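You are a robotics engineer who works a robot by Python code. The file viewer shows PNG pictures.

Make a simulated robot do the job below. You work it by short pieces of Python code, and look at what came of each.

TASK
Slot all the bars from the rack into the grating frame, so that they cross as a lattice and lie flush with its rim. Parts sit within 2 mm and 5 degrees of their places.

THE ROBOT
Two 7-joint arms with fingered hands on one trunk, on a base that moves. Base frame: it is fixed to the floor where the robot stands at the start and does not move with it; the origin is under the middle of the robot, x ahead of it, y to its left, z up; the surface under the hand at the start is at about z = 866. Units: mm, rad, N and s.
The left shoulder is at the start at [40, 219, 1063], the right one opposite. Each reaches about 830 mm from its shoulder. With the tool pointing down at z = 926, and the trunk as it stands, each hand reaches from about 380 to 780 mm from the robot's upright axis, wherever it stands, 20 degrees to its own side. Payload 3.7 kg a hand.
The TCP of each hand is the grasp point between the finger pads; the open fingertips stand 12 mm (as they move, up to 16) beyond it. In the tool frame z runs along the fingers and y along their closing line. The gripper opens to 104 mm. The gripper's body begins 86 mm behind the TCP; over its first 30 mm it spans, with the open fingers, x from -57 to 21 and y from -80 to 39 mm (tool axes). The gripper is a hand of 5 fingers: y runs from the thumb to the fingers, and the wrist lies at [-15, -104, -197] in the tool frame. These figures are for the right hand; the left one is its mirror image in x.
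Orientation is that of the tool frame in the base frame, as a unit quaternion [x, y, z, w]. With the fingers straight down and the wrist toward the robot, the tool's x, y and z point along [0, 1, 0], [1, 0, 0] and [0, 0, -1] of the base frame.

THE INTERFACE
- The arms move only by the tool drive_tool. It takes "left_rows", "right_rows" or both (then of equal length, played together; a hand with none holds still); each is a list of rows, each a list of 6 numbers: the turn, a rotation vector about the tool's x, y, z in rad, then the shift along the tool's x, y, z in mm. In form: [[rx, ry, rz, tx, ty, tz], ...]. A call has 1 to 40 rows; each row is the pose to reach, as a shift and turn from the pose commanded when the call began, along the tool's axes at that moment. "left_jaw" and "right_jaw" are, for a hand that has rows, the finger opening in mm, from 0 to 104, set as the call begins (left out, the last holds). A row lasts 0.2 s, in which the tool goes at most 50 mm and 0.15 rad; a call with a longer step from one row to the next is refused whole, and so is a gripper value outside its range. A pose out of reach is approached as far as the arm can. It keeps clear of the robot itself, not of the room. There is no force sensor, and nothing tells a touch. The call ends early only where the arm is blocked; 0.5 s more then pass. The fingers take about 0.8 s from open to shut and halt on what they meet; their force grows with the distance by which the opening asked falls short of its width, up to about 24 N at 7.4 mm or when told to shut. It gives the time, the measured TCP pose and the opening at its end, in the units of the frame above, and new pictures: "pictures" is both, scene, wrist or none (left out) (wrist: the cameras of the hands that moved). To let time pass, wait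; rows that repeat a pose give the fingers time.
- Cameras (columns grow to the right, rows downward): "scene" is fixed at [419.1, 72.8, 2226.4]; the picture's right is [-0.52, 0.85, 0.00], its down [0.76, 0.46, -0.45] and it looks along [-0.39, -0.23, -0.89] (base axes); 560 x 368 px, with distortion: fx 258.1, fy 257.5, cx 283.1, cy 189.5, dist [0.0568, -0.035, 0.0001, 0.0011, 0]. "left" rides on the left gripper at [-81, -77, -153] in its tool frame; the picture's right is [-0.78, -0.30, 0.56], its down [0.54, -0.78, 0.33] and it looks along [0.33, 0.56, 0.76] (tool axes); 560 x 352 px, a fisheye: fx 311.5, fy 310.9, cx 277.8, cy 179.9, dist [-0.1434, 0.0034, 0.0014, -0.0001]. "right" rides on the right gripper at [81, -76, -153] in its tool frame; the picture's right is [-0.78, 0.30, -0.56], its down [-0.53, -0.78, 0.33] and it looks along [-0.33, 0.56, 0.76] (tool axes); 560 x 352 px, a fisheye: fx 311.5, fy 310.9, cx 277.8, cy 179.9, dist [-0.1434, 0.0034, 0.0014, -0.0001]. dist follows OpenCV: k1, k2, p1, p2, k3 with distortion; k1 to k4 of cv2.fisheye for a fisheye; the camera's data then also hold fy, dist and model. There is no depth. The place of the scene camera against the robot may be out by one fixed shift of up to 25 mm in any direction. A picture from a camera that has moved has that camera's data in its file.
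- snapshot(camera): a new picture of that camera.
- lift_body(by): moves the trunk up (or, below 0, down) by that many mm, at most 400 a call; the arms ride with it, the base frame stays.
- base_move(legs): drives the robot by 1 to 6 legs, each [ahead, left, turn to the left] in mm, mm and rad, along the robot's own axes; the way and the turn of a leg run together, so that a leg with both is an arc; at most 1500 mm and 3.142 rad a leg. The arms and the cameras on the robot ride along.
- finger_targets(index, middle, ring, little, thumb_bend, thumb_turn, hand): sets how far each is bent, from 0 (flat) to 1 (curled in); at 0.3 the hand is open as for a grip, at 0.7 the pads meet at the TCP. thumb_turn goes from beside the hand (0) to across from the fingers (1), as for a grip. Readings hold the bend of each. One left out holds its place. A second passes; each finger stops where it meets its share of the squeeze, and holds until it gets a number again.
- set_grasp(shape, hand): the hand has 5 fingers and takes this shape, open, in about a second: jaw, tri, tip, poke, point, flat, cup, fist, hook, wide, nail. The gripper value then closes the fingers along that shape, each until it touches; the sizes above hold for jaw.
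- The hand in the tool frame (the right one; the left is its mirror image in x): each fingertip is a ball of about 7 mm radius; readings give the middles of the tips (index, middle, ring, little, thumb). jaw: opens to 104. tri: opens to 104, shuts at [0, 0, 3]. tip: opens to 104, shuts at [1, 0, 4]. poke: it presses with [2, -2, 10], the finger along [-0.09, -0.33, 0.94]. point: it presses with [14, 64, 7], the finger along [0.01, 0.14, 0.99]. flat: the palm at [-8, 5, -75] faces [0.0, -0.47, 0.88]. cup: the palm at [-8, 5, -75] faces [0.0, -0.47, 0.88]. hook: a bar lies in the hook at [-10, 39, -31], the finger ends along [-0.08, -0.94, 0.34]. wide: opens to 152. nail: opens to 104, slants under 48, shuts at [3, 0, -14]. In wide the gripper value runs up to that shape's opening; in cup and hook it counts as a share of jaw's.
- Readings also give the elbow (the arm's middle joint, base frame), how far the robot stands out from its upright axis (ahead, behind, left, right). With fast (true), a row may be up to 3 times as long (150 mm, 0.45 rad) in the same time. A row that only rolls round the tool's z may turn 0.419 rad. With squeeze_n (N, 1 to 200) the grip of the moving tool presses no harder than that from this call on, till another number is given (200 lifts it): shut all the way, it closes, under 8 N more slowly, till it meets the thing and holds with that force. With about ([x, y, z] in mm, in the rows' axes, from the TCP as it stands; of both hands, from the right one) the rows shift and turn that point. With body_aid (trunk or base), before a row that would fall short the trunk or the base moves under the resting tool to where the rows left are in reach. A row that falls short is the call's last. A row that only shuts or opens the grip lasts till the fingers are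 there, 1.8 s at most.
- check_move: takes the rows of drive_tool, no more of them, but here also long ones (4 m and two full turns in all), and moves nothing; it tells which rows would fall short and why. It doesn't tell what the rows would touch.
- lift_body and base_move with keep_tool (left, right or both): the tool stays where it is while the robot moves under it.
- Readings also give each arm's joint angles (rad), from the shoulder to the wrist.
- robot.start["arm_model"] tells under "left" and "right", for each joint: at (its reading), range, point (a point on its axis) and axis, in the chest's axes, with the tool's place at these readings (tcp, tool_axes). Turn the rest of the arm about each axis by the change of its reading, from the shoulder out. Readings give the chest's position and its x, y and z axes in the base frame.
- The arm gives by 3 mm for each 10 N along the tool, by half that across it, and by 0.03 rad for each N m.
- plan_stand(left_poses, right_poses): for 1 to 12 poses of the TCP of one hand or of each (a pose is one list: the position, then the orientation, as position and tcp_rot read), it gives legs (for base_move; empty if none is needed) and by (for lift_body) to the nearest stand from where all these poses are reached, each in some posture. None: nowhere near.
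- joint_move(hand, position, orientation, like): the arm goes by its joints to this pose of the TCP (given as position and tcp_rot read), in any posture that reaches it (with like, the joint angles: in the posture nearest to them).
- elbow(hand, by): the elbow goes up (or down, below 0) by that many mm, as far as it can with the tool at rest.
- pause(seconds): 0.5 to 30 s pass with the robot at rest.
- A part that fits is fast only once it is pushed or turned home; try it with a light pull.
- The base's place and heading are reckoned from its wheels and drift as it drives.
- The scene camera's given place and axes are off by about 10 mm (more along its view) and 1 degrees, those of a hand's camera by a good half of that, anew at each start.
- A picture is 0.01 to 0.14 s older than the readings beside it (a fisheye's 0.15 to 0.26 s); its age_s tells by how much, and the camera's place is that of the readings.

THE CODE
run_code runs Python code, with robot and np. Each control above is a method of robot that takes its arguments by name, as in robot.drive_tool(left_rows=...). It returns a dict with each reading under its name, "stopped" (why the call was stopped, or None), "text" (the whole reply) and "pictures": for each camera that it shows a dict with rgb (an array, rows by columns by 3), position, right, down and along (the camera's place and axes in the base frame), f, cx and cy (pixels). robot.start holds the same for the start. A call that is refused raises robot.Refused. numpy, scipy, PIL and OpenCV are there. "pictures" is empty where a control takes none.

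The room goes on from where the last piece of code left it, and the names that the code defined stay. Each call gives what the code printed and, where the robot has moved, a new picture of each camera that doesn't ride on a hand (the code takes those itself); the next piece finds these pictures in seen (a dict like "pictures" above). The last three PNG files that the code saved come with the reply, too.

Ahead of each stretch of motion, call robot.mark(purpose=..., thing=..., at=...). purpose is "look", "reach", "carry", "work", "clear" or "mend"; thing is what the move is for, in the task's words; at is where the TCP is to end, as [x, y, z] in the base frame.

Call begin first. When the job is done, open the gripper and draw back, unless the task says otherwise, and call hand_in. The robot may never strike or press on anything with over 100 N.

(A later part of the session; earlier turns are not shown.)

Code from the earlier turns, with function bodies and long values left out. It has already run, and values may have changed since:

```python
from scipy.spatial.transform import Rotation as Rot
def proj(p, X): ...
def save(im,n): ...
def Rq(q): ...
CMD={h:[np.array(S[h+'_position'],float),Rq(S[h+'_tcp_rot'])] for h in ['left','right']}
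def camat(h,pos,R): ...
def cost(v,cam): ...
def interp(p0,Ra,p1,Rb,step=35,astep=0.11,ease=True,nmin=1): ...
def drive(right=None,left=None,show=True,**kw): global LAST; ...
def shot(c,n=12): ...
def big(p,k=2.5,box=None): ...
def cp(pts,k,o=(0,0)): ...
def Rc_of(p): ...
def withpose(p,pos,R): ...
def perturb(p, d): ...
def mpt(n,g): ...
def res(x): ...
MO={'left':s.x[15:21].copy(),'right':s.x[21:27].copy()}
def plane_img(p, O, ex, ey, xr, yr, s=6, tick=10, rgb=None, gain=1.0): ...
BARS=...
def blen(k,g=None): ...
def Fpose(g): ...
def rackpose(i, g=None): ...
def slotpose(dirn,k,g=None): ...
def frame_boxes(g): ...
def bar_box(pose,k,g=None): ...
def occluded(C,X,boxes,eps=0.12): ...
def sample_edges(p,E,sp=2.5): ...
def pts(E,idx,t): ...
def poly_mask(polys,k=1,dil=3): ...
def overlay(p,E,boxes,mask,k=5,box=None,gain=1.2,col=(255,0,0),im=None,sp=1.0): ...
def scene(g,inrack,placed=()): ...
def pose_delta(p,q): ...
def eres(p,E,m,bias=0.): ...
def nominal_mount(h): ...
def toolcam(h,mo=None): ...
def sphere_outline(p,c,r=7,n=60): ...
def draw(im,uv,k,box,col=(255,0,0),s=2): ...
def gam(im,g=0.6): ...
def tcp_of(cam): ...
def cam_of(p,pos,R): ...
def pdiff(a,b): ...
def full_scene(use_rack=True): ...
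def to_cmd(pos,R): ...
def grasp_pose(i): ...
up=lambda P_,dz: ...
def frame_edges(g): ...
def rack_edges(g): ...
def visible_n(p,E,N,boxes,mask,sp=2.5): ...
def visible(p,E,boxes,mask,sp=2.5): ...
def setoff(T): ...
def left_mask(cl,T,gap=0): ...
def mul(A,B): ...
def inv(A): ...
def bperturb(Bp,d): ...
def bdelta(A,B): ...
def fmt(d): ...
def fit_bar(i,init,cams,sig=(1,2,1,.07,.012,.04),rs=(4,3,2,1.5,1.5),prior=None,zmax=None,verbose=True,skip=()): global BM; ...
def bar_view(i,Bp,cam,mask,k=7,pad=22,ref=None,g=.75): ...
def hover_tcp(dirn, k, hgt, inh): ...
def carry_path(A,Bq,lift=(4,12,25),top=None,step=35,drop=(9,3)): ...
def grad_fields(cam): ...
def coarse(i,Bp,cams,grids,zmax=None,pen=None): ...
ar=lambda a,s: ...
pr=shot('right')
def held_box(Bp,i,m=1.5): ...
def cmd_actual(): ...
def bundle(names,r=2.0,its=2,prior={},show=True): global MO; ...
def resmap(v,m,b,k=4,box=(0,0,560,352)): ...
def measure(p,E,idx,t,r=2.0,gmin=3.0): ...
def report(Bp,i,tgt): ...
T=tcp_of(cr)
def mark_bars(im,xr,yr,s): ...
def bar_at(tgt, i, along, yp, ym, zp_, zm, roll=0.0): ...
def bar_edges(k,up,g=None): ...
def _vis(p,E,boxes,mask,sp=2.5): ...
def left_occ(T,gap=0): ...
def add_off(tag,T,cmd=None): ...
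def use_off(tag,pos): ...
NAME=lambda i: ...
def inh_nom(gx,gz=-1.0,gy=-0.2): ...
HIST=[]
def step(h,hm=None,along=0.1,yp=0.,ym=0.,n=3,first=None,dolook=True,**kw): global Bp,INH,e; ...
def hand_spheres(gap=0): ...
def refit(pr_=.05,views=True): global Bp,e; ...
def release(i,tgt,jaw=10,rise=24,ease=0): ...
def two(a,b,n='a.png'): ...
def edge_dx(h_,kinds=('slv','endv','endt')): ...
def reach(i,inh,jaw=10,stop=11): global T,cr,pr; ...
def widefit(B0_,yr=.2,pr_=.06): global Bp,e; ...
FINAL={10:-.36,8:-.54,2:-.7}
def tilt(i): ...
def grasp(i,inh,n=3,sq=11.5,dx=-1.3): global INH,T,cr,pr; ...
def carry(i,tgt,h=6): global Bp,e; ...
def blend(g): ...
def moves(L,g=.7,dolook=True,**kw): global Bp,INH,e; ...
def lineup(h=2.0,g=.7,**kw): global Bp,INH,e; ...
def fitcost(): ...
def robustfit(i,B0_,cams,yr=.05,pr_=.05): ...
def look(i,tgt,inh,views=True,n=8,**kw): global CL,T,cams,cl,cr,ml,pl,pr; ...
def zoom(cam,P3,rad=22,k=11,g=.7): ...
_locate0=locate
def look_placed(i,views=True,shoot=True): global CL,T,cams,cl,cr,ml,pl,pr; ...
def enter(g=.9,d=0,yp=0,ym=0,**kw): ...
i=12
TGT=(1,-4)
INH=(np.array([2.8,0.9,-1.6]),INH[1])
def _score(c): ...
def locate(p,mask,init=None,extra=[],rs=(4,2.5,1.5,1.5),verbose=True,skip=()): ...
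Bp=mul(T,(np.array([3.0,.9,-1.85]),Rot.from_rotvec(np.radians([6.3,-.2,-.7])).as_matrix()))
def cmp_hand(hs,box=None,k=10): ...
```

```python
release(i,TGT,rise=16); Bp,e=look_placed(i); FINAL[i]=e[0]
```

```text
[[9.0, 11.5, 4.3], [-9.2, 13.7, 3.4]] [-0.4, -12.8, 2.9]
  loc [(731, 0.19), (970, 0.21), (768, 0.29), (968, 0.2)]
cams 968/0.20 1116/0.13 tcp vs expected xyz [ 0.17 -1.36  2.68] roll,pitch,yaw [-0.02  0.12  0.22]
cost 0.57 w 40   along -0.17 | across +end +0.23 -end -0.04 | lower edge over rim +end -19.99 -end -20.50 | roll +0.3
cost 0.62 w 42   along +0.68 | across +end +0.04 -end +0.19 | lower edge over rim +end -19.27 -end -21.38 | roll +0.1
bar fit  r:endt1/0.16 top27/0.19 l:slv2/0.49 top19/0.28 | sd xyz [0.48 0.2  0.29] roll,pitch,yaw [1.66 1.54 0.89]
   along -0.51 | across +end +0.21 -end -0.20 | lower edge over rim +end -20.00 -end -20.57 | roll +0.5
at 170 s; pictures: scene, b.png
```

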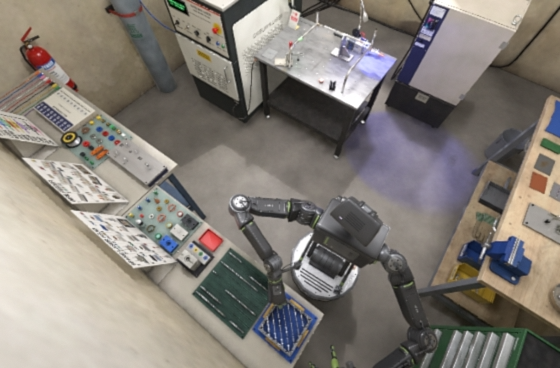

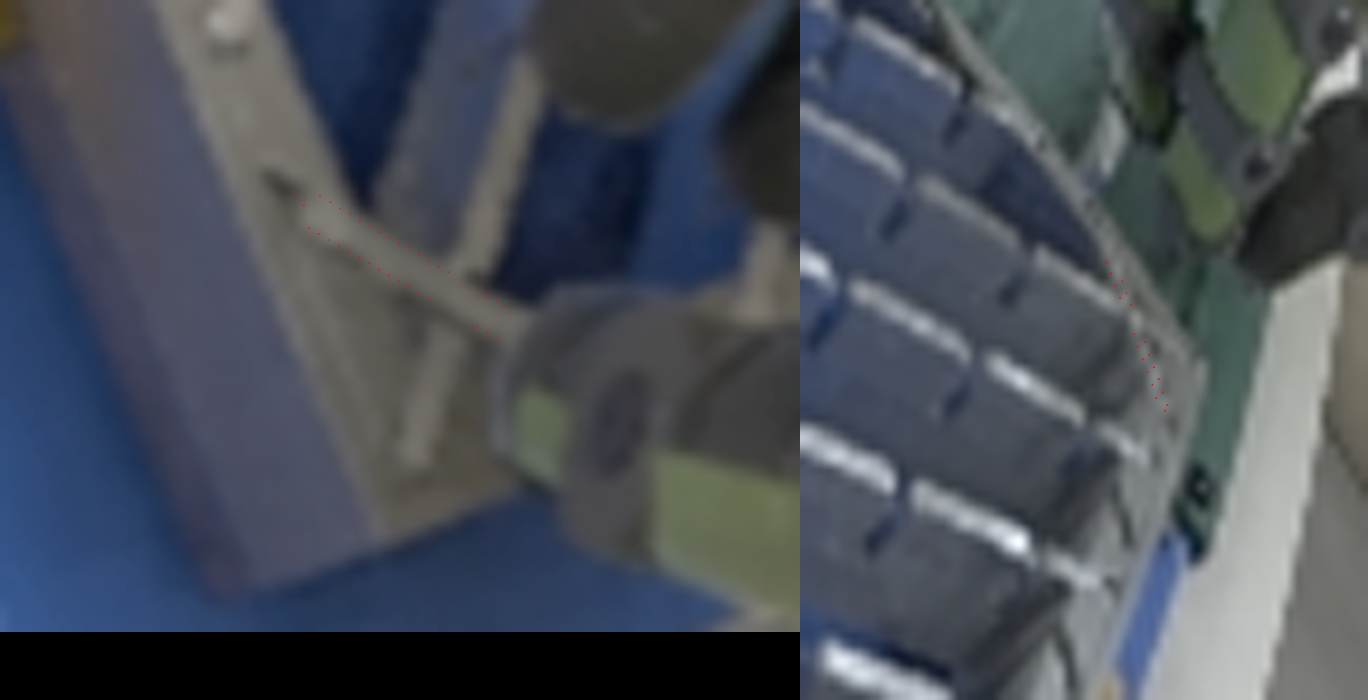

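```python
add_off('f+1',HIST[-1]['T'],HIST[-1]['cmd'])
i=17; TGT=(1,-3); INH=inh_nom(4.6); print(BARS[i],NAME(i))
reach(i,INH); grasp(i,INH,dx=-.6); INH=(np.array([INH[0][0],.5*INH[0][1]+.1,INH[0][2]]),INH[1]); carry(i,TGT,h=5.5)
```

```text
(8, -1, 3, 0) 83 mm notch-down bar
cam 908/0.14 tcp vs aim xyz [ 0.91 -0.01 -1.  ] roll,pitch,yaw [-0.27  0.06  0.01] [2.262, 1.888, -2.033, 2.222, -1.937, 1.185, -2.669]
  loc [(789, 0.46), (820, 0.13), (790, 0.27), (820, 0.12)]
cam 820/0.12 tcp vs aim xyz [-0.16 -0.29  1.12] roll,pitch,yaw [ 0.14 -0.21 -0.04] [[7.5, 6.2, 4.2], [-9.3, 7.0, 2.6]] [0.0, -5.9, 3.0]
vs rack xyz [-0.16  1.88 -0.06] roll,pitch,yaw [1.28 0.01 0.4 ] | in hand xyz [ 4.6   1.96 -2.03] roll,pitch,yaw [6.34 0.2  0.43]
[[8.4, 6.4, 3.5], [-9.3, 7.0, 2.6]] [0.0, -5.9, 3.0] [2.093, 0.895, -2.019, 2.185, -1.813, 0.764, -2.421]
cams 1135/0.24 1027/0.14 tcp vs expected xyz [ 0.14 -0.19  2.27] roll,pitch,yaw [ 0.27  0.05 -0.21]
bar fit  r:bot32/0.13 endt1/0.60 endv19/0.47 slv10/0.17 top92/0.13 l:bot27/0.15 endv16/0.34 slv5/0.14 top36/0.25 | sd xyz [0.14 0.15 0.19] roll,pitch,yaw [0.34 0.42 0.32]
cost 0.61 tries 3 in hand xyz [ 4.76  1.49 -3.23] roll,pitch,yaw [ 6.16  0.61 -1.91]
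   along +0.16 | across +end -1.64 -end +1.47 | lower edge over rim +end 4.26 -end 5.51 | roll +1.3
at 180 s; pictures: scene, a.png
```

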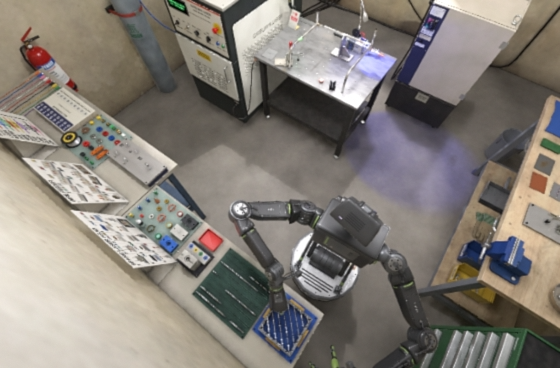

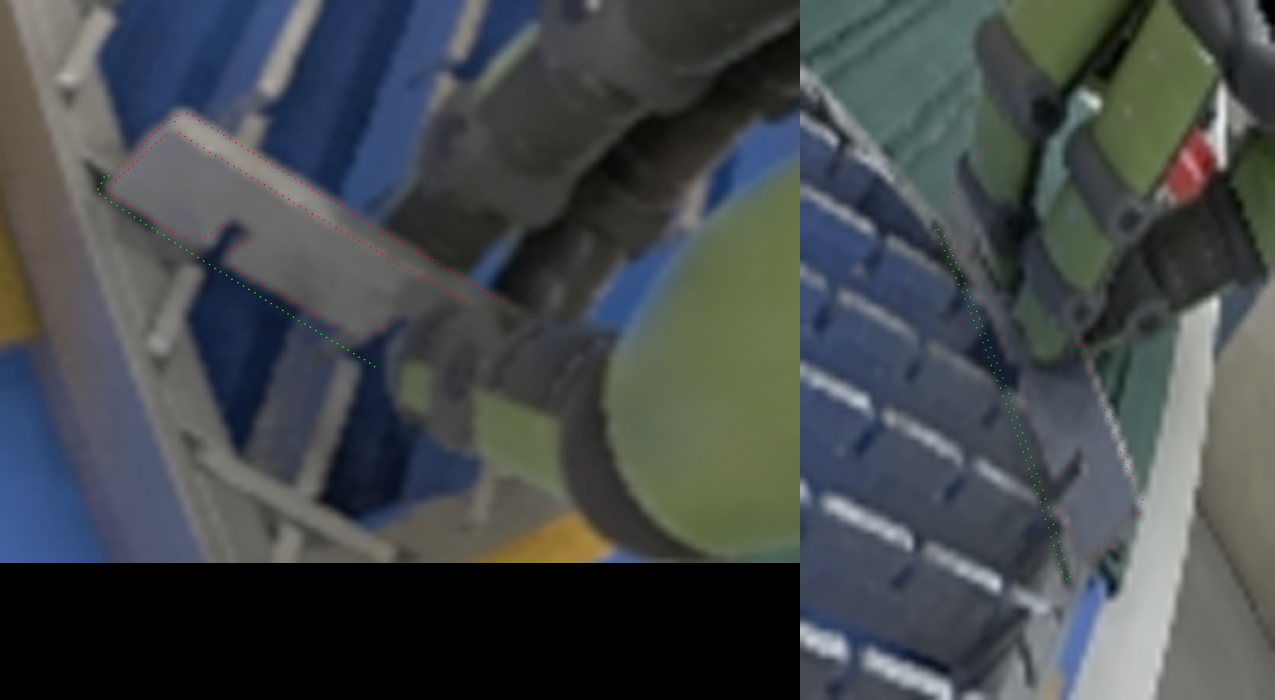

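```python
moves([(0,-.6,.5,3.4,4.8),(-.1,0,0,2.4,4),(-.1,0,0,2.0,3.6)],g=.7,wide=True)
```

```text
loc [(901, 0.24), (1113, 0.25), (821, 0.18), (1113, 0.25)]
cams 1113/0.25 1027/0.12 tcp vs expected xyz [ 0.59 -0.27 -0.68] roll,pitch,yaw [-0.07  0.32  0.21]
bar fit  r:bot32/0.09 endt1/0.41 endv18/0.55 slv10/0.18 top90/0.18 l:bot27/0.12 endv19/0.26 slv5/0.12 top35/0.18 | sd xyz [0.14 0.14 0.17] roll,pitch,yaw [0.34 0.38 0.29]
cost 0.61 tries 3 in hand xyz [ 4.81  1.4  -3.39] roll,pitch,yaw [ 6.03  0.8  -2.02]
   along +0.73 | across +end -0.30 -end -0.38 | lower edge over rim +end 3.19 -end 4.03 | roll -0.2
at 181 s; pictures: scene, a.png
```

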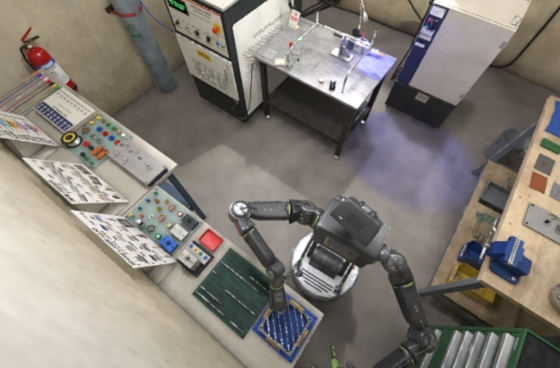

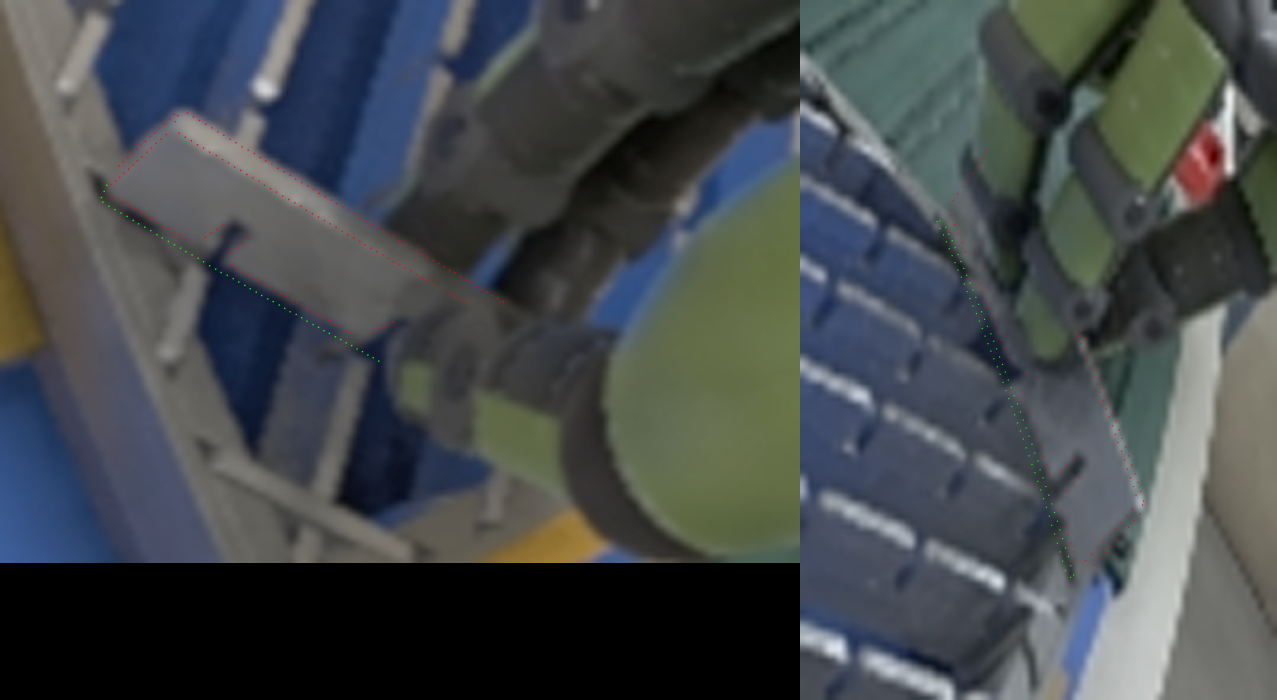

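```python
def enter2(g=.7,d=4.5,yp=0,ym=0,a=0,**kw):
    t=tilt(i); moves([(a-.4,yp,ym,1,1+t*.8),(a-.4,yp,ym,-1.,max(t*.8-1,1.0)),(a+.1,yp,ym,-2.3,0.2),(a+.35,yp,ym,-3.2,-1.8),(a+.1,yp,ym,-d,-d+.3)],g,wide=True,**kw)
enter2(g=.7,yp=.05,ym=.05)
```

```text
cams 1131/0.24 1015/0.13 tcp vs expected xyz [-0.22 -0.3  -0.32] roll,pitch,yaw [-0.02 -0.53 -0.01]
bar fit  r:bot20/0.08 endt1/1.68 endv11/0.63 slv6/1.03 top94/0.18 l:bot20/0.31 endv15/0.19 slv3/0.30 top37/0.23 | sd xyz [0.21 0.16 0.23] roll,pitch,yaw [0.43 0.49 0.34]
cost 0.58 tries 3 in hand xyz [ 5.31  1.44 -2.95] roll,pitch,yaw [ 4.83 -2.68 -2.7 ]
   along -1.00 | across +end -0.09 -end +0.52 | lower edge over rim +end -7.58 -end -1.39 | roll -1.1
at 182 s; pictures: scene, a.png
```

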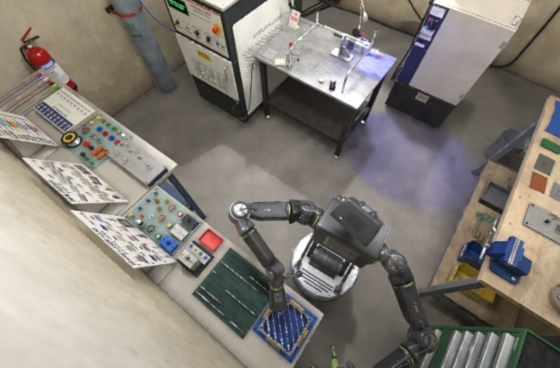

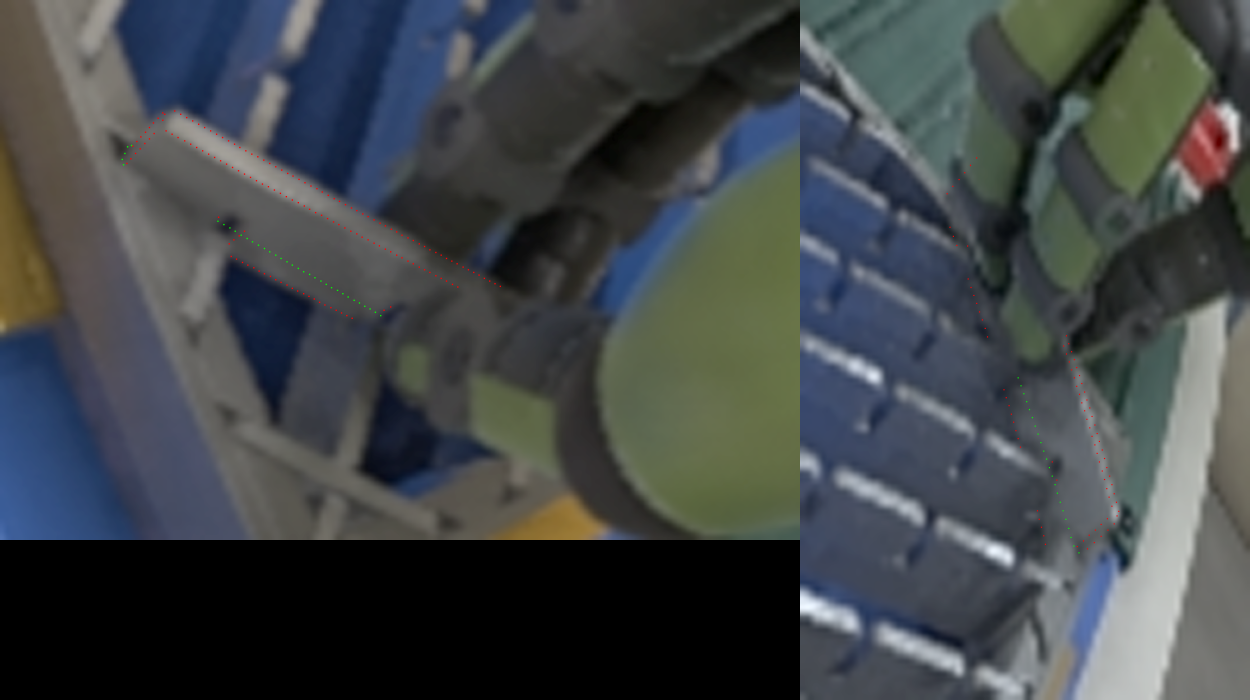

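```python
moves([(-.3,0,.3,-6.6,-1.2),(.3,0,.2,-5.8,-1.6),(.5,0,.2,-5.4,-2.8),(.3,0,.1,-5.4,-4.0)],g=.8,wide=True)
```

```text
cams 1129/0.25 1017/0.13 tcp vs expected xyz [-0.72  0.11  1.12] roll,pitch,yaw [-0.    0.1   0.02]
bar fit  r:bot20/0.15 endt1/0.04 endv16/0.54 slv10/0.28 top87/0.13 l:bot13/0.28 endv14/0.18 slv5/0.20 top35/0.30 | sd xyz [0.17 0.2  0.28] roll,pitch,yaw [0.43 0.57 0.39]
cost 0.58 tries 3 in hand xyz [ 4.91  0.59 -3.86] roll,pitch,yaw [ 3.97 -0.01 -2.1 ]
   along +0.18 | across +end -0.09 -end -0.71 | lower edge over rim +end -3.67 -end -6.31 | roll -0.9
at 183 s; pictures: scene, a.png
```

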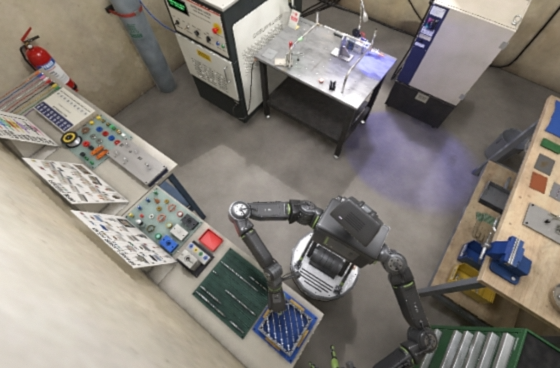

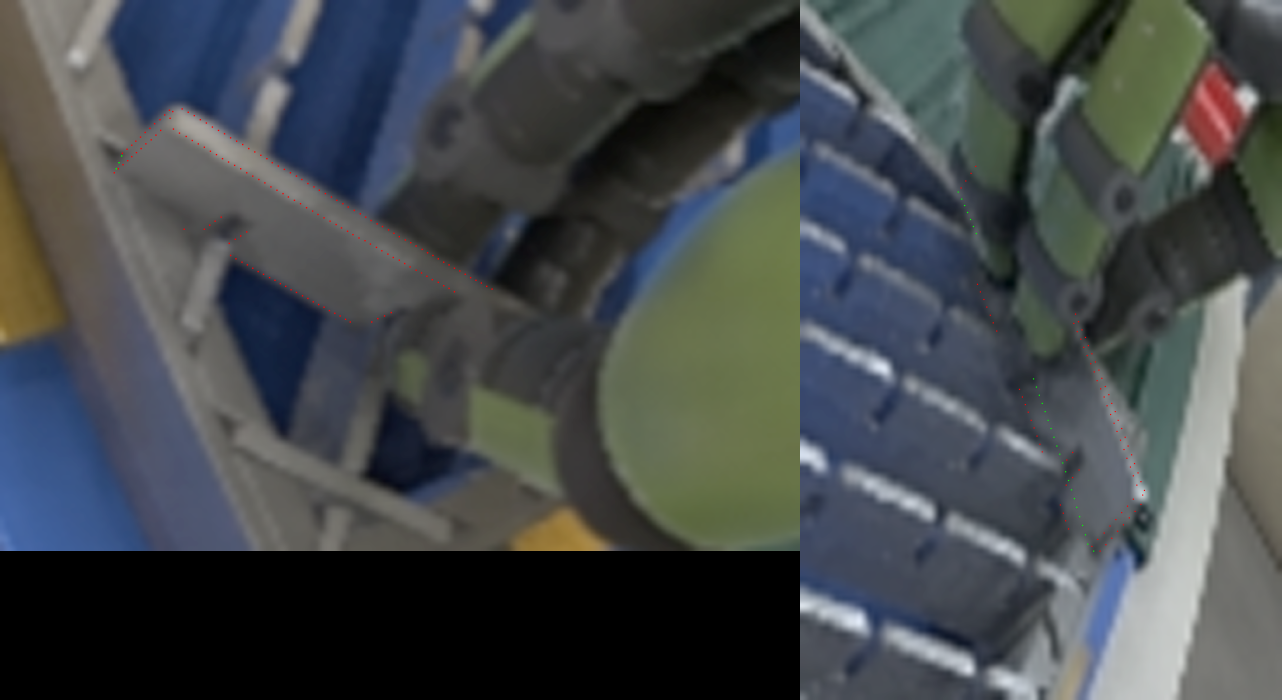

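```python
release(i,TGT,rise=17,ease=.5); Bp,e=look_placed(i); FINAL[i]=e[0]
```

```text
[[8.6, 11.3, 4.0], [-8.7, 11.8, 4.3]] [0.1, -12.1, 2.8]
  loc [(737, 0.18), (1048, 0.22), (1040, 0.21), (1047, 0.22)]
cams 1040/0.21 1100/0.13 tcp vs expected xyz [-0.72  0.46  1.46] roll,pitch,yaw [-0.03  0.34 -0.02]
cost 0.35 w 150   along -0.26 | across +end +0.32 -end -0.07 | lower edge over rim +end -20.06 -end -20.25 | roll -0.8
cost 0.57 w 159   along +0.67 | across +end +0.11 -end -0.17 | lower edge over rim +end -19.50 -end -19.98 | roll -0.9
bar fit  r:bot18/0.12 endt1/0.02 top81/0.08 l:slv5/0.95 top65/0.21 | sd xyz [0.38 0.1  0.14] roll,pitch,yaw [0.47 0.34 0.25]
   along -0.32 | across +end +0.36 -end -0.07 | lower edge over rim +end -20.07 -end -20.25 | roll -0.9
at 186 s; pictures: scene, b.png
```

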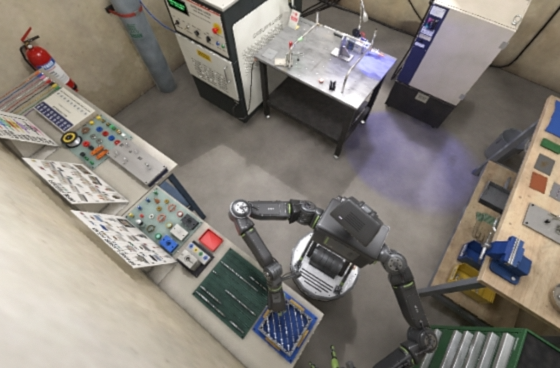

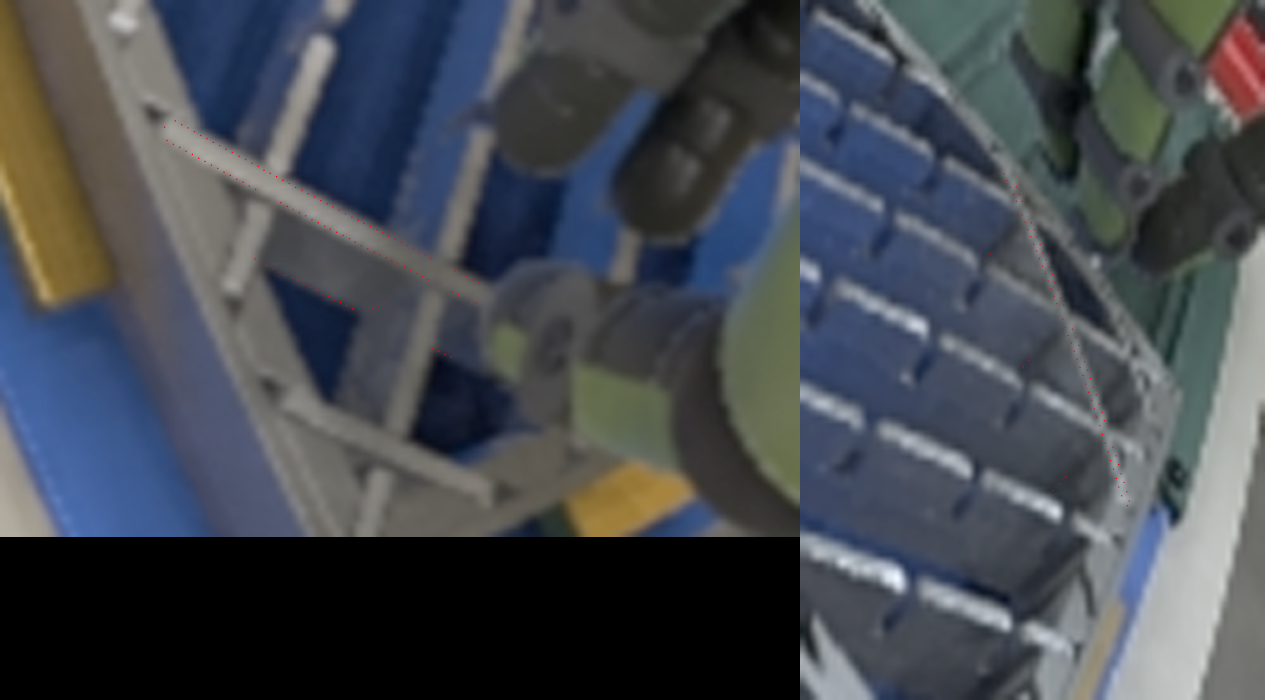

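```python
def fetch(j,k,gx=4.6,gz=-.3,h=5,dx=-.6):
    global i,TGT,INH
    i=j; TGT=(1,k); INH=inh_nom(gx,gz); print(BARS[i],NAME(i)); assert BARS[i][2]==abs(k) and not BARS[i][3]
    reach(i,INH); grasp(i,INH,dx=dx); INH=(np.array([INH[0][0],.5*INH[0][1]+.1,INH[0][2]]),INH[1]); carry(i,TGT,h=h)
fetch(14,-2)
```

```text
(7, 1, 2, 0) 135 mm notch-down bar
cam 1176/0.21 tcp vs aim xyz [ 1.72 -0.18 -2.71] roll,pitch,yaw [ 0.16  0.35 -0.04] [2.143, 1.215, -2.114, 2.402, -2.169, 1.216, -1.754]
cam 1075/0.21 tcp vs aim xyz [-1.2  -0.35  1.97] roll,pitch,yaw [ 0.19 -0.28  0.24] [[9.0, 6.2, 4.2], [-9.5, 6.4, 4.4]] [0.3, -6.7, 3.3]
vs rack xyz [-0.09  2.4  -0.07] roll,pitch,yaw [ 5.05 -0.02 -0.24] | in hand xyz [ 5.72  2.52 -2.15] roll,pitch,yaw [10.06  0.24 -0.5 ]
[[9.0, 6.2, 4.2], [-7.9, 6.9, 3.2]] [0.7, -6.2, 2.6] [2.065, 0.82, -2.009, 2.108, -1.819, 0.744, -2.402]
cams 1227/0.24 961/0.13 tcp vs expected xyz [ 0.83 -0.68  1.76] roll,pitch,yaw [-0.12 -0.03  0.08]
bar fit  r:bot52/0.12 endt1/0.26 endv20/0.16 slv16/0.13 top145/0.11 l:bot49/0.14 endv23/0.30 slv15/0.15 top80/0.26 | sd xyz [0.1  0.09 0.11] roll,pitch,yaw [0.24 0.15 0.12]
cost 0.45 tries 3 in hand xyz [ 6.12  0.77 -3.62] roll,pitch,yaw [ 3.44 -0.93 -2.44]
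   along +0.56 | across +end -2.97 -end +2.45 | lower edge over rim +end 2.72 -end 8.31 | roll -1.9
at 193 s; pictures: scene, a.png
```

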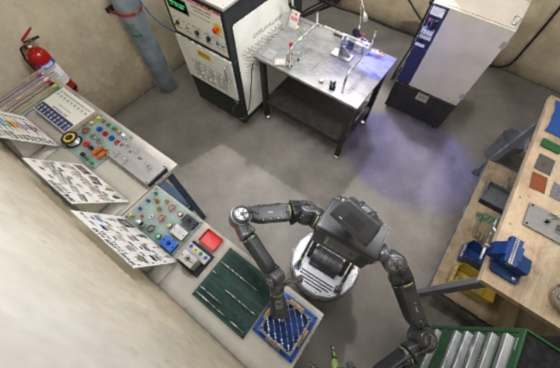

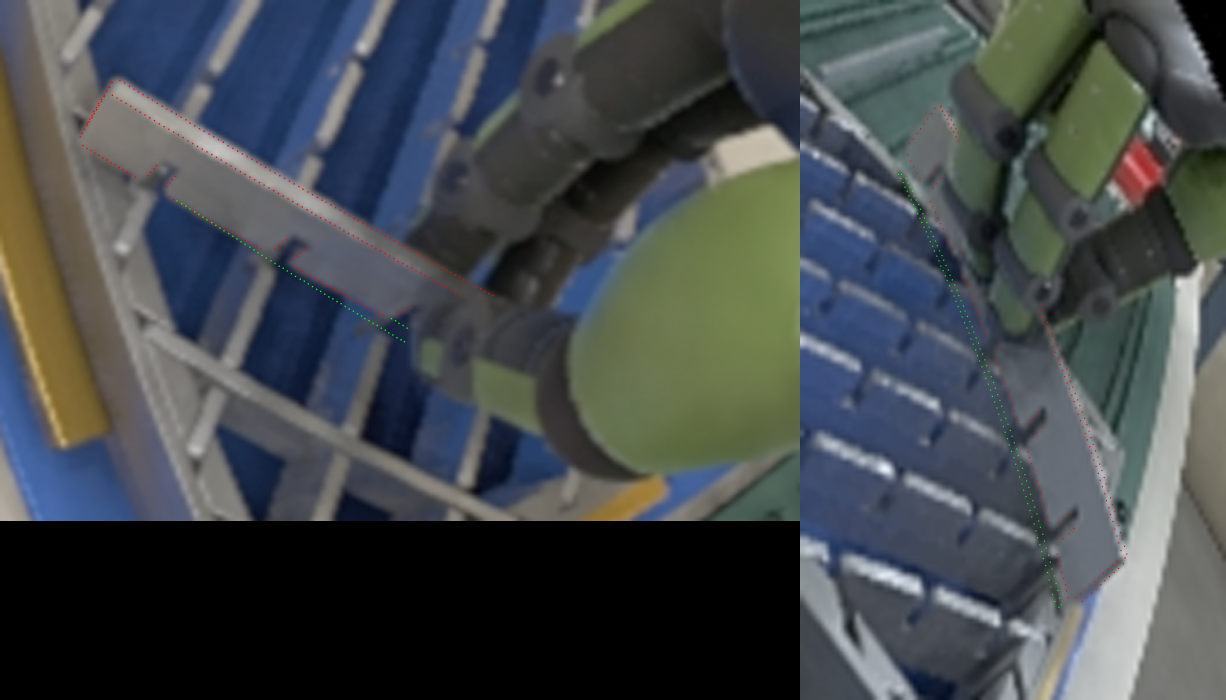

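```python
moves([(0.2,-1.2,1,2.7,6.5),(-.1,0,0,2.3,4.8),(-.1,0,0,2.0,4.3)],g=.7,wide=True)
```

```text
loc [(837, 0.33), (1219, 0.24), (870, 0.44), (1219, 0.24)]
cams 1219/0.24 960/0.13 tcp vs expected xyz [ 0.85  0.05 -0.25] roll,pitch,yaw [ 0.02 -0.22 -0.59]
bar fit  r:bot53/0.11 endt1/1.25 endv20/0.16 slv15/0.37 top146/0.10 l:bot48/0.20 endv20/0.21 slv16/0.12 top72/0.22 | sd xyz [0.1  0.09 0.11] roll,pitch,yaw [0.23 0.15 0.11]
cost 0.41 tries 1 in hand xyz [ 6.27  0.99 -3.37] roll,pitch,yaw [ 3.62 -0.88 -2.11]
   along +0.84 | across +end -0.11 -end +0.47 | lower edge over rim +end 1.78 -end 4.52 | roll +0.2
at 194 s; pictures: scene, a.png
```

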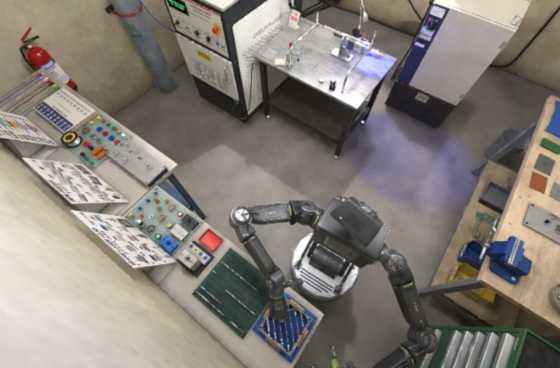

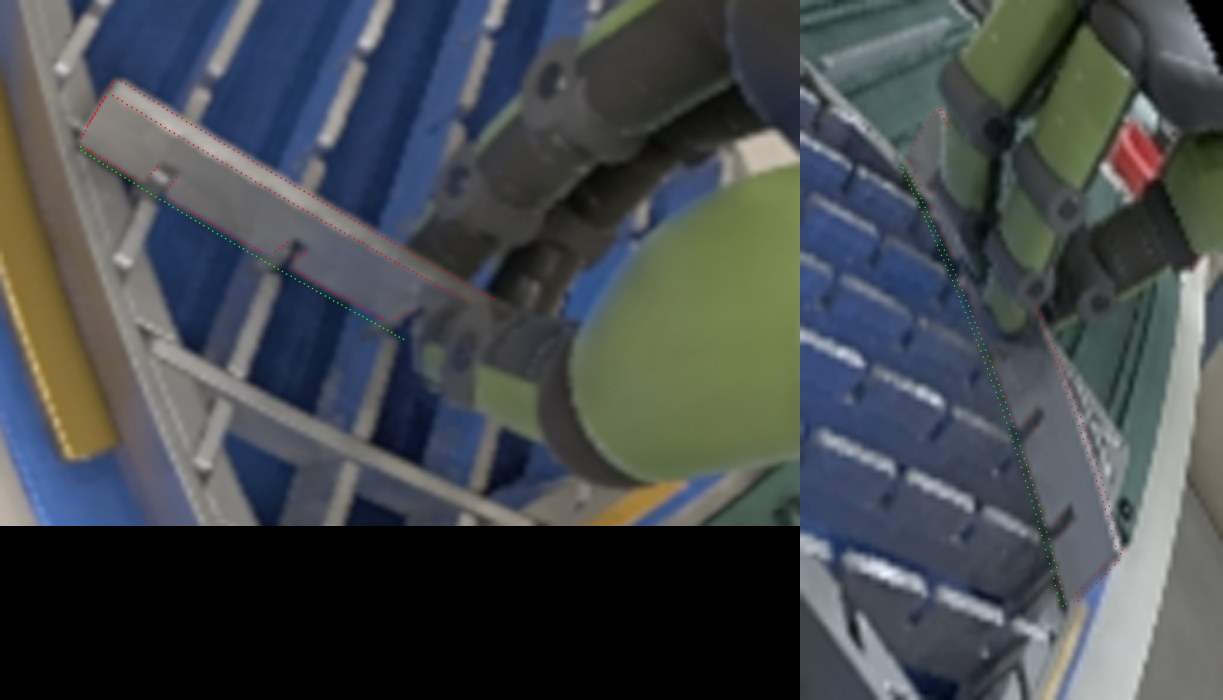

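```python
enter2(g=.55,d=4,yp=.05,ym=.05,a=.1)
```

```text
loc [(989, 0.53), (1220, 0.22), (1223, 0.22), (1221, 0.22)]
cams 1223/0.22 985/0.13 tcp vs expected xyz [-0.55  0.48 -0.46] roll,pitch,yaw [ 0.32 -0.22  0.16]
bar fit  r:bot42/0.13 endt1/1.23 endv14/0.20 slv11/0.21 top144/0.14 l:bot39/0.31 endv15/0.25 slv13/0.24 top67/0.14 | sd xyz [0.14 0.09 0.13] roll,pitch,yaw [0.27 0.19 0.13]
cost 0.42 tries 1 in hand xyz [ 6.23  0.47 -3.56] roll,pitch,yaw [ 2.94 -2.61 -2.26]
   along -1.05 | across +end +0.19 -end +0.01 | lower edge over rim +end -5.67 -end -0.79 | roll -0.3
at 195 s; pictures: scene, a.png
```

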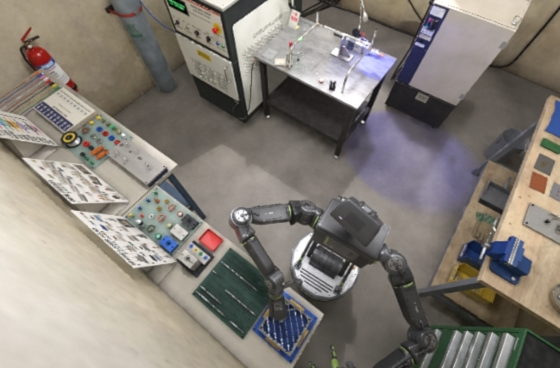

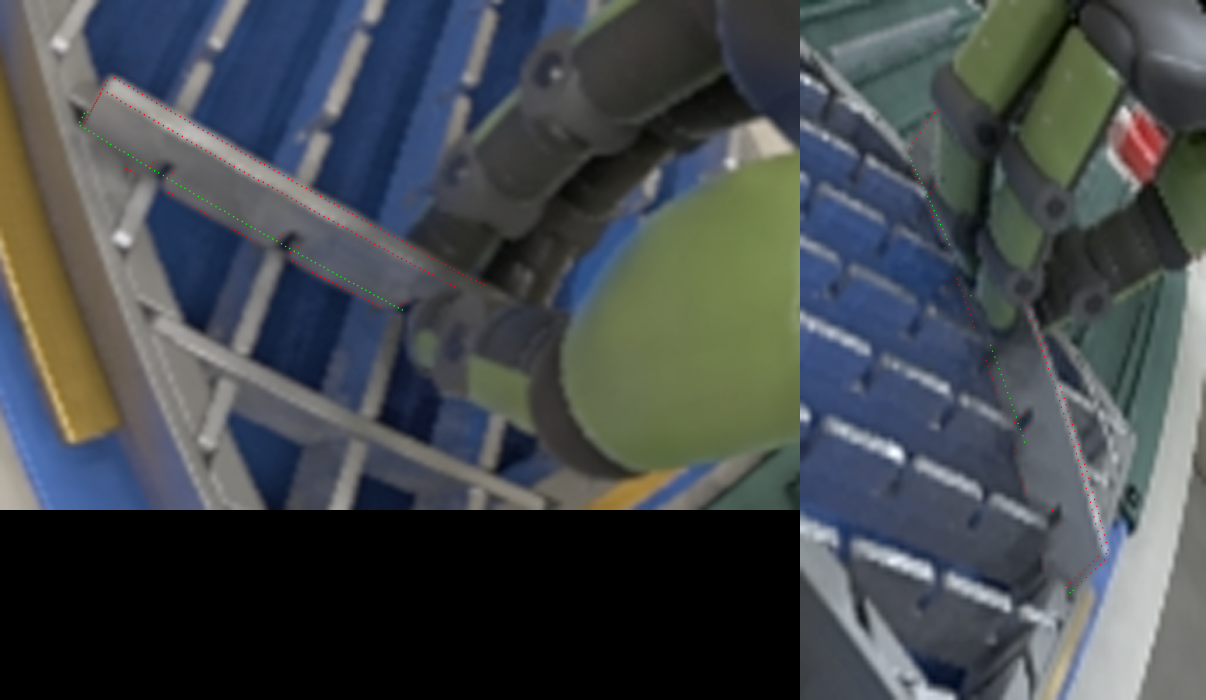

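```python
moves([(-.3,0,0,-5.2,-.7),(.3,0,0,-4.9,-1.1),(.5,0,0,-4.8,-2.2),(.3,0,0,-5,-3.2)],g=.8,wide=True)
```

```text
cams 1237/0.22 984/0.13 tcp vs expected xyz [-0.09 -0.43  0.8 ] roll,pitch,yaw [ 0.04  0.4  -0.03]
bar fit  r:bot41/0.12 endt1/1.49 endv7/0.22 slv14/0.23 top148/0.17 l:bot28/0.26 endv13/0.31 slv11/0.53 top66/0.19 | sd xyz [0.2  0.1  0.16] roll,pitch,yaw [0.27 0.23 0.14]
cost 0.47 tries 3 in hand xyz [ 6.58  0.44 -3.59] roll,pitch,yaw [ 2.43 -5.16 -2.28]
   along -0.18 | across +end -0.24 -end -0.29 | lower edge over rim +end -8.25 -end -1.37 | roll -0.4
at 197 s; pictures: scene, a.png
```

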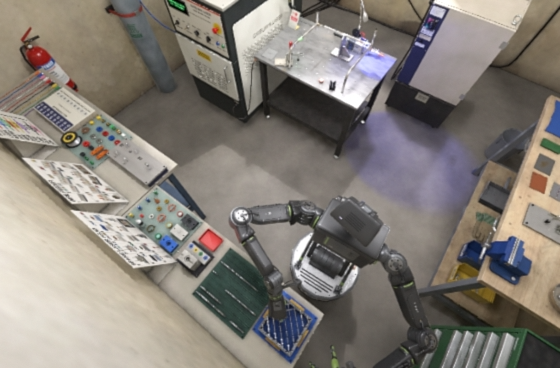

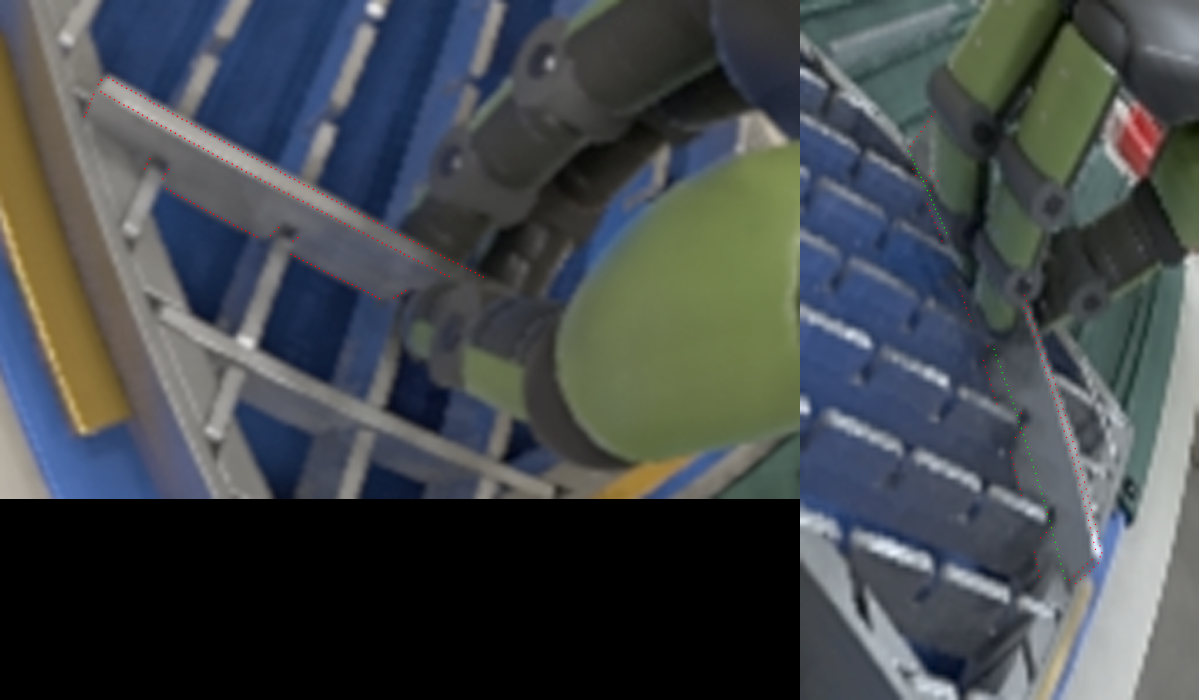

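```python
robot.mark(purpose='mend',thing=NAME(i)+' into its near pocket',at=(CMD['right'][0]).tolist())
moves([(.1,0,-.7,-8,-1.5),(.3,0.1,-1.2,-8,-1.6),(.4,0.1,-1.2,-8,-1.7),(.5,.1,-.4,-7.8,-1.8),(.4,.1,0,-7.6,-2)],g=.9,wide=True)
```

```text
loc [(879, 0.25), (1236, 0.22), (900, 0.37), (1236, 0.22)]
cams 1236/0.22 988/0.13 tcp vs expected xyz [-0.32 -0.34  0.04] roll,pitch,yaw [-0.05 -0.39  0.41]
bar fit  r:bot41/0.09 endt1/1.51 endv5/0.12 slv14/0.39 top147/0.07 l:bot28/0.29 endv13/0.28 slv10/0.49 top67/0.18 | sd xyz [0.19 0.1  0.16] roll,pitch,yaw [0.26 0.23 0.14]
cost 0.41 tries 1 in hand xyz [ 6.48 -0.05 -3.62] roll,pitch,yaw [ 1.69 -5.99 -2.44]
   along -0.38 | across +end -0.08 -end -0.92 | lower edge over rim +end -9.11 -end -0.66 | roll -0.7
at 198 s; pictures: scene, a.png
```

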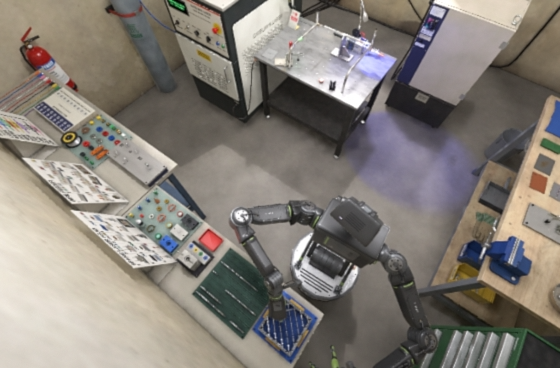

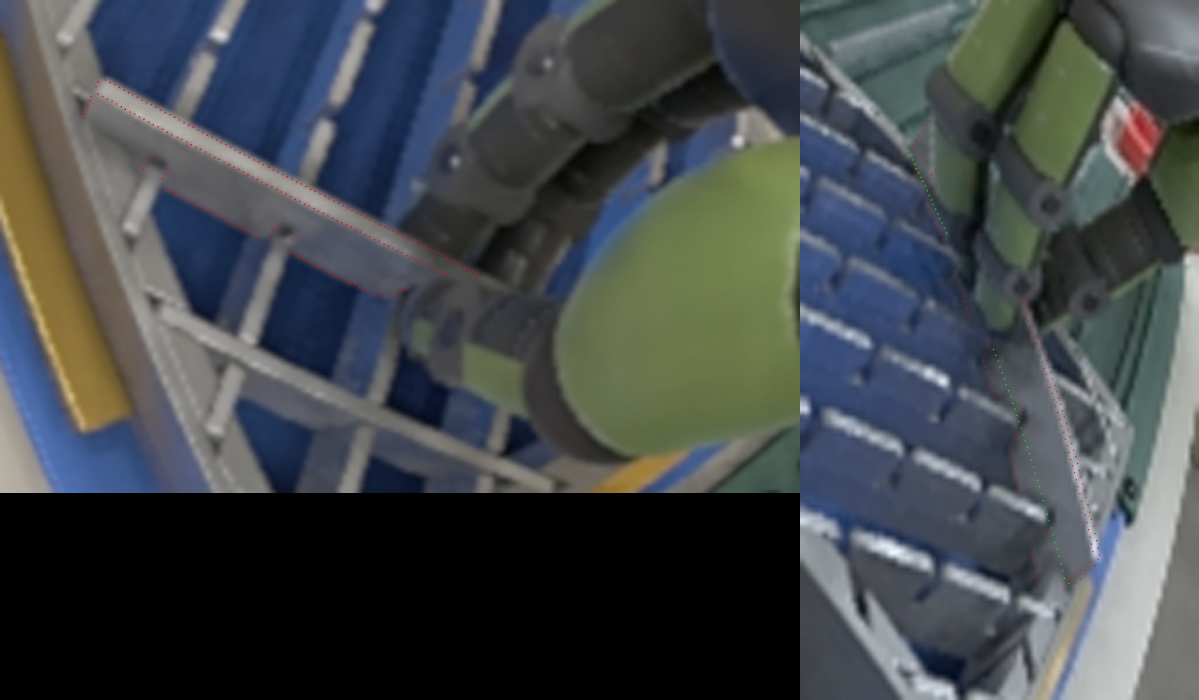

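```python
moves([(0,.3,0,-8.4,-1.0),(.4,.5,.5,-7.8,-1.5),(.6,.6,.8,-7.3,-2.0),(.6,.5,.7,-7,-2.4)],g=.8,wide=True)
```

```text
loc [(1109, 0.24), (1230, 0.2), (1230, 0.2), (1230, 0.2)]
cams 1230/0.20 993/0.13 tcp vs expected xyz [-0.62  0.17 -0.36] roll,pitch,yaw [-0.05  0.05 -0.04]
bar fit  r:bot44/0.07 endt1/0.96 endv16/0.21 slv12/0.31 top145/0.13 l:bot31/0.29 endv20/0.21 slv14/0.14 top65/0.17 | sd xyz [0.13 0.1  0.16] roll,pitch,yaw [0.26 0.22 0.14]
cost 0.45 tries 3 in hand xyz [ 6.16 -0.05 -3.86] roll,pitch,yaw [ 2.28 -3.04 -2.19]
   along +0.66 | across +end +0.62 -end +0.46 | lower edge over rim +end -2.92 -end -5.41 | roll +0.5
at 199 s; pictures: scene, a.png
```

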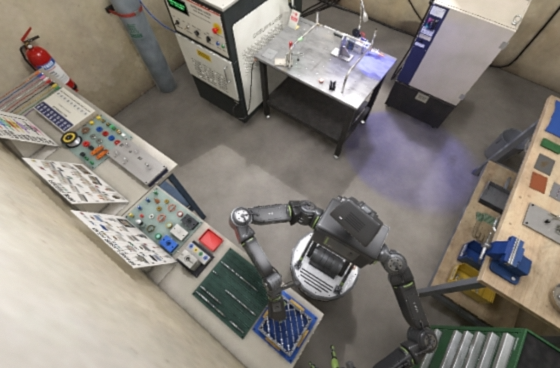

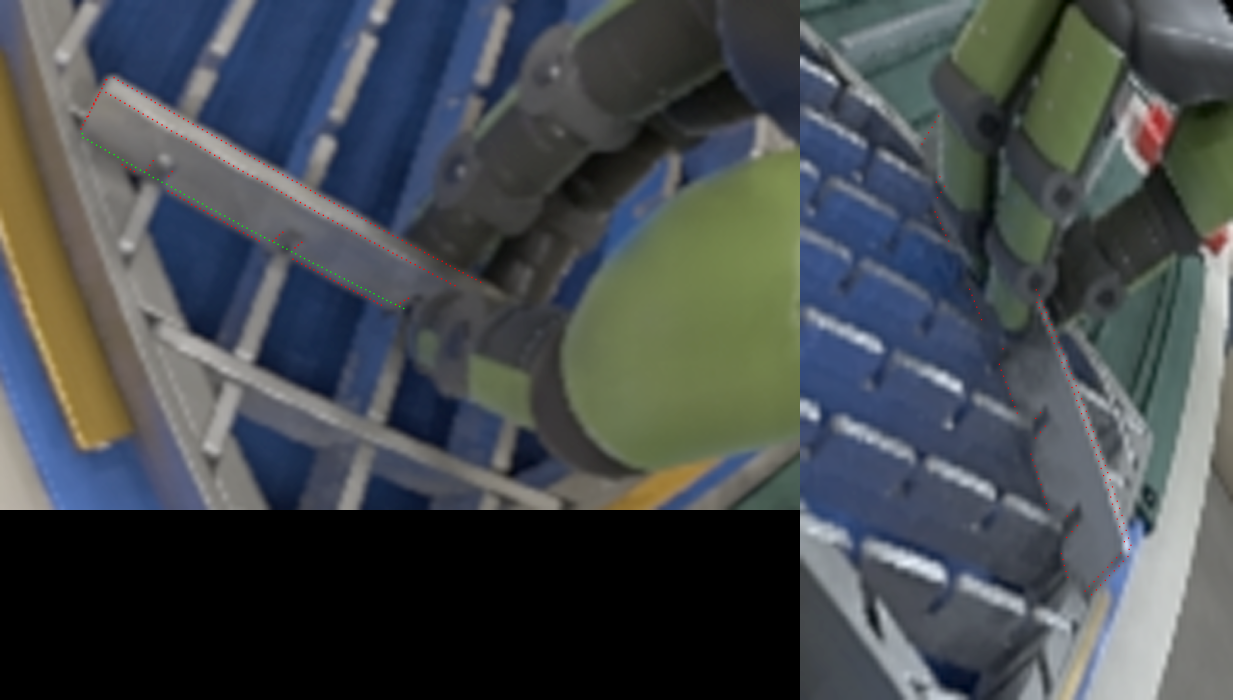

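```python
robot.mark(purpose='carry',thing=NAME(i)+' down into the notches',at=(CMD['right'][0]-[0,0,1]).tolist())
moves([(.3,.3,.3,-4.6,-5.1),(.2,.2,.2,-5.4,-4.9)],g=.8,dolook=False)
release(i,TGT,rise=17,ease=.5); Bp,e=look_placed(i); FINAL[i]=e[0]
```

```text
[[7.6, 11.9, 4.3], [-7.7, 11.0, 4.5]] [0.1, -13.3, 3.8]
  loc [(817, 0.23), (1118, 0.19), (1118, 0.19), (1117, 0.19)]
cams 1117/0.19 1064/0.14 tcp vs expected xyz [ 0.7  -0.08  0.03] roll,pitch,yaw [0.06 0.16 0.13]
cost 0.28 w 266   along -0.02 | across +end +0.01 -end +0.31 | lower edge over rim +end -19.98 -end -20.11 | roll -0.6
cost 0.52 w 252   along -0.24 | across +end +0.29 -end -0.44 | lower edge over rim +end -20.51 -end -18.39 | roll -0.7
bar fit  r:bot35/0.11 endt1/0.02 slv3/0.39 top133/0.08 l:bot1/0.81 slv5/0.56 top126/0.15 | sd xyz [0.37 0.08 0.09] roll,pitch,yaw [0.33 0.14 0.11]
   along -0.02 | across +end +0.01 -end +0.33 | lower edge over rim +end -19.97 -end -20.14 | roll -0.7
at 202 s; pictures: scene, b.png
```

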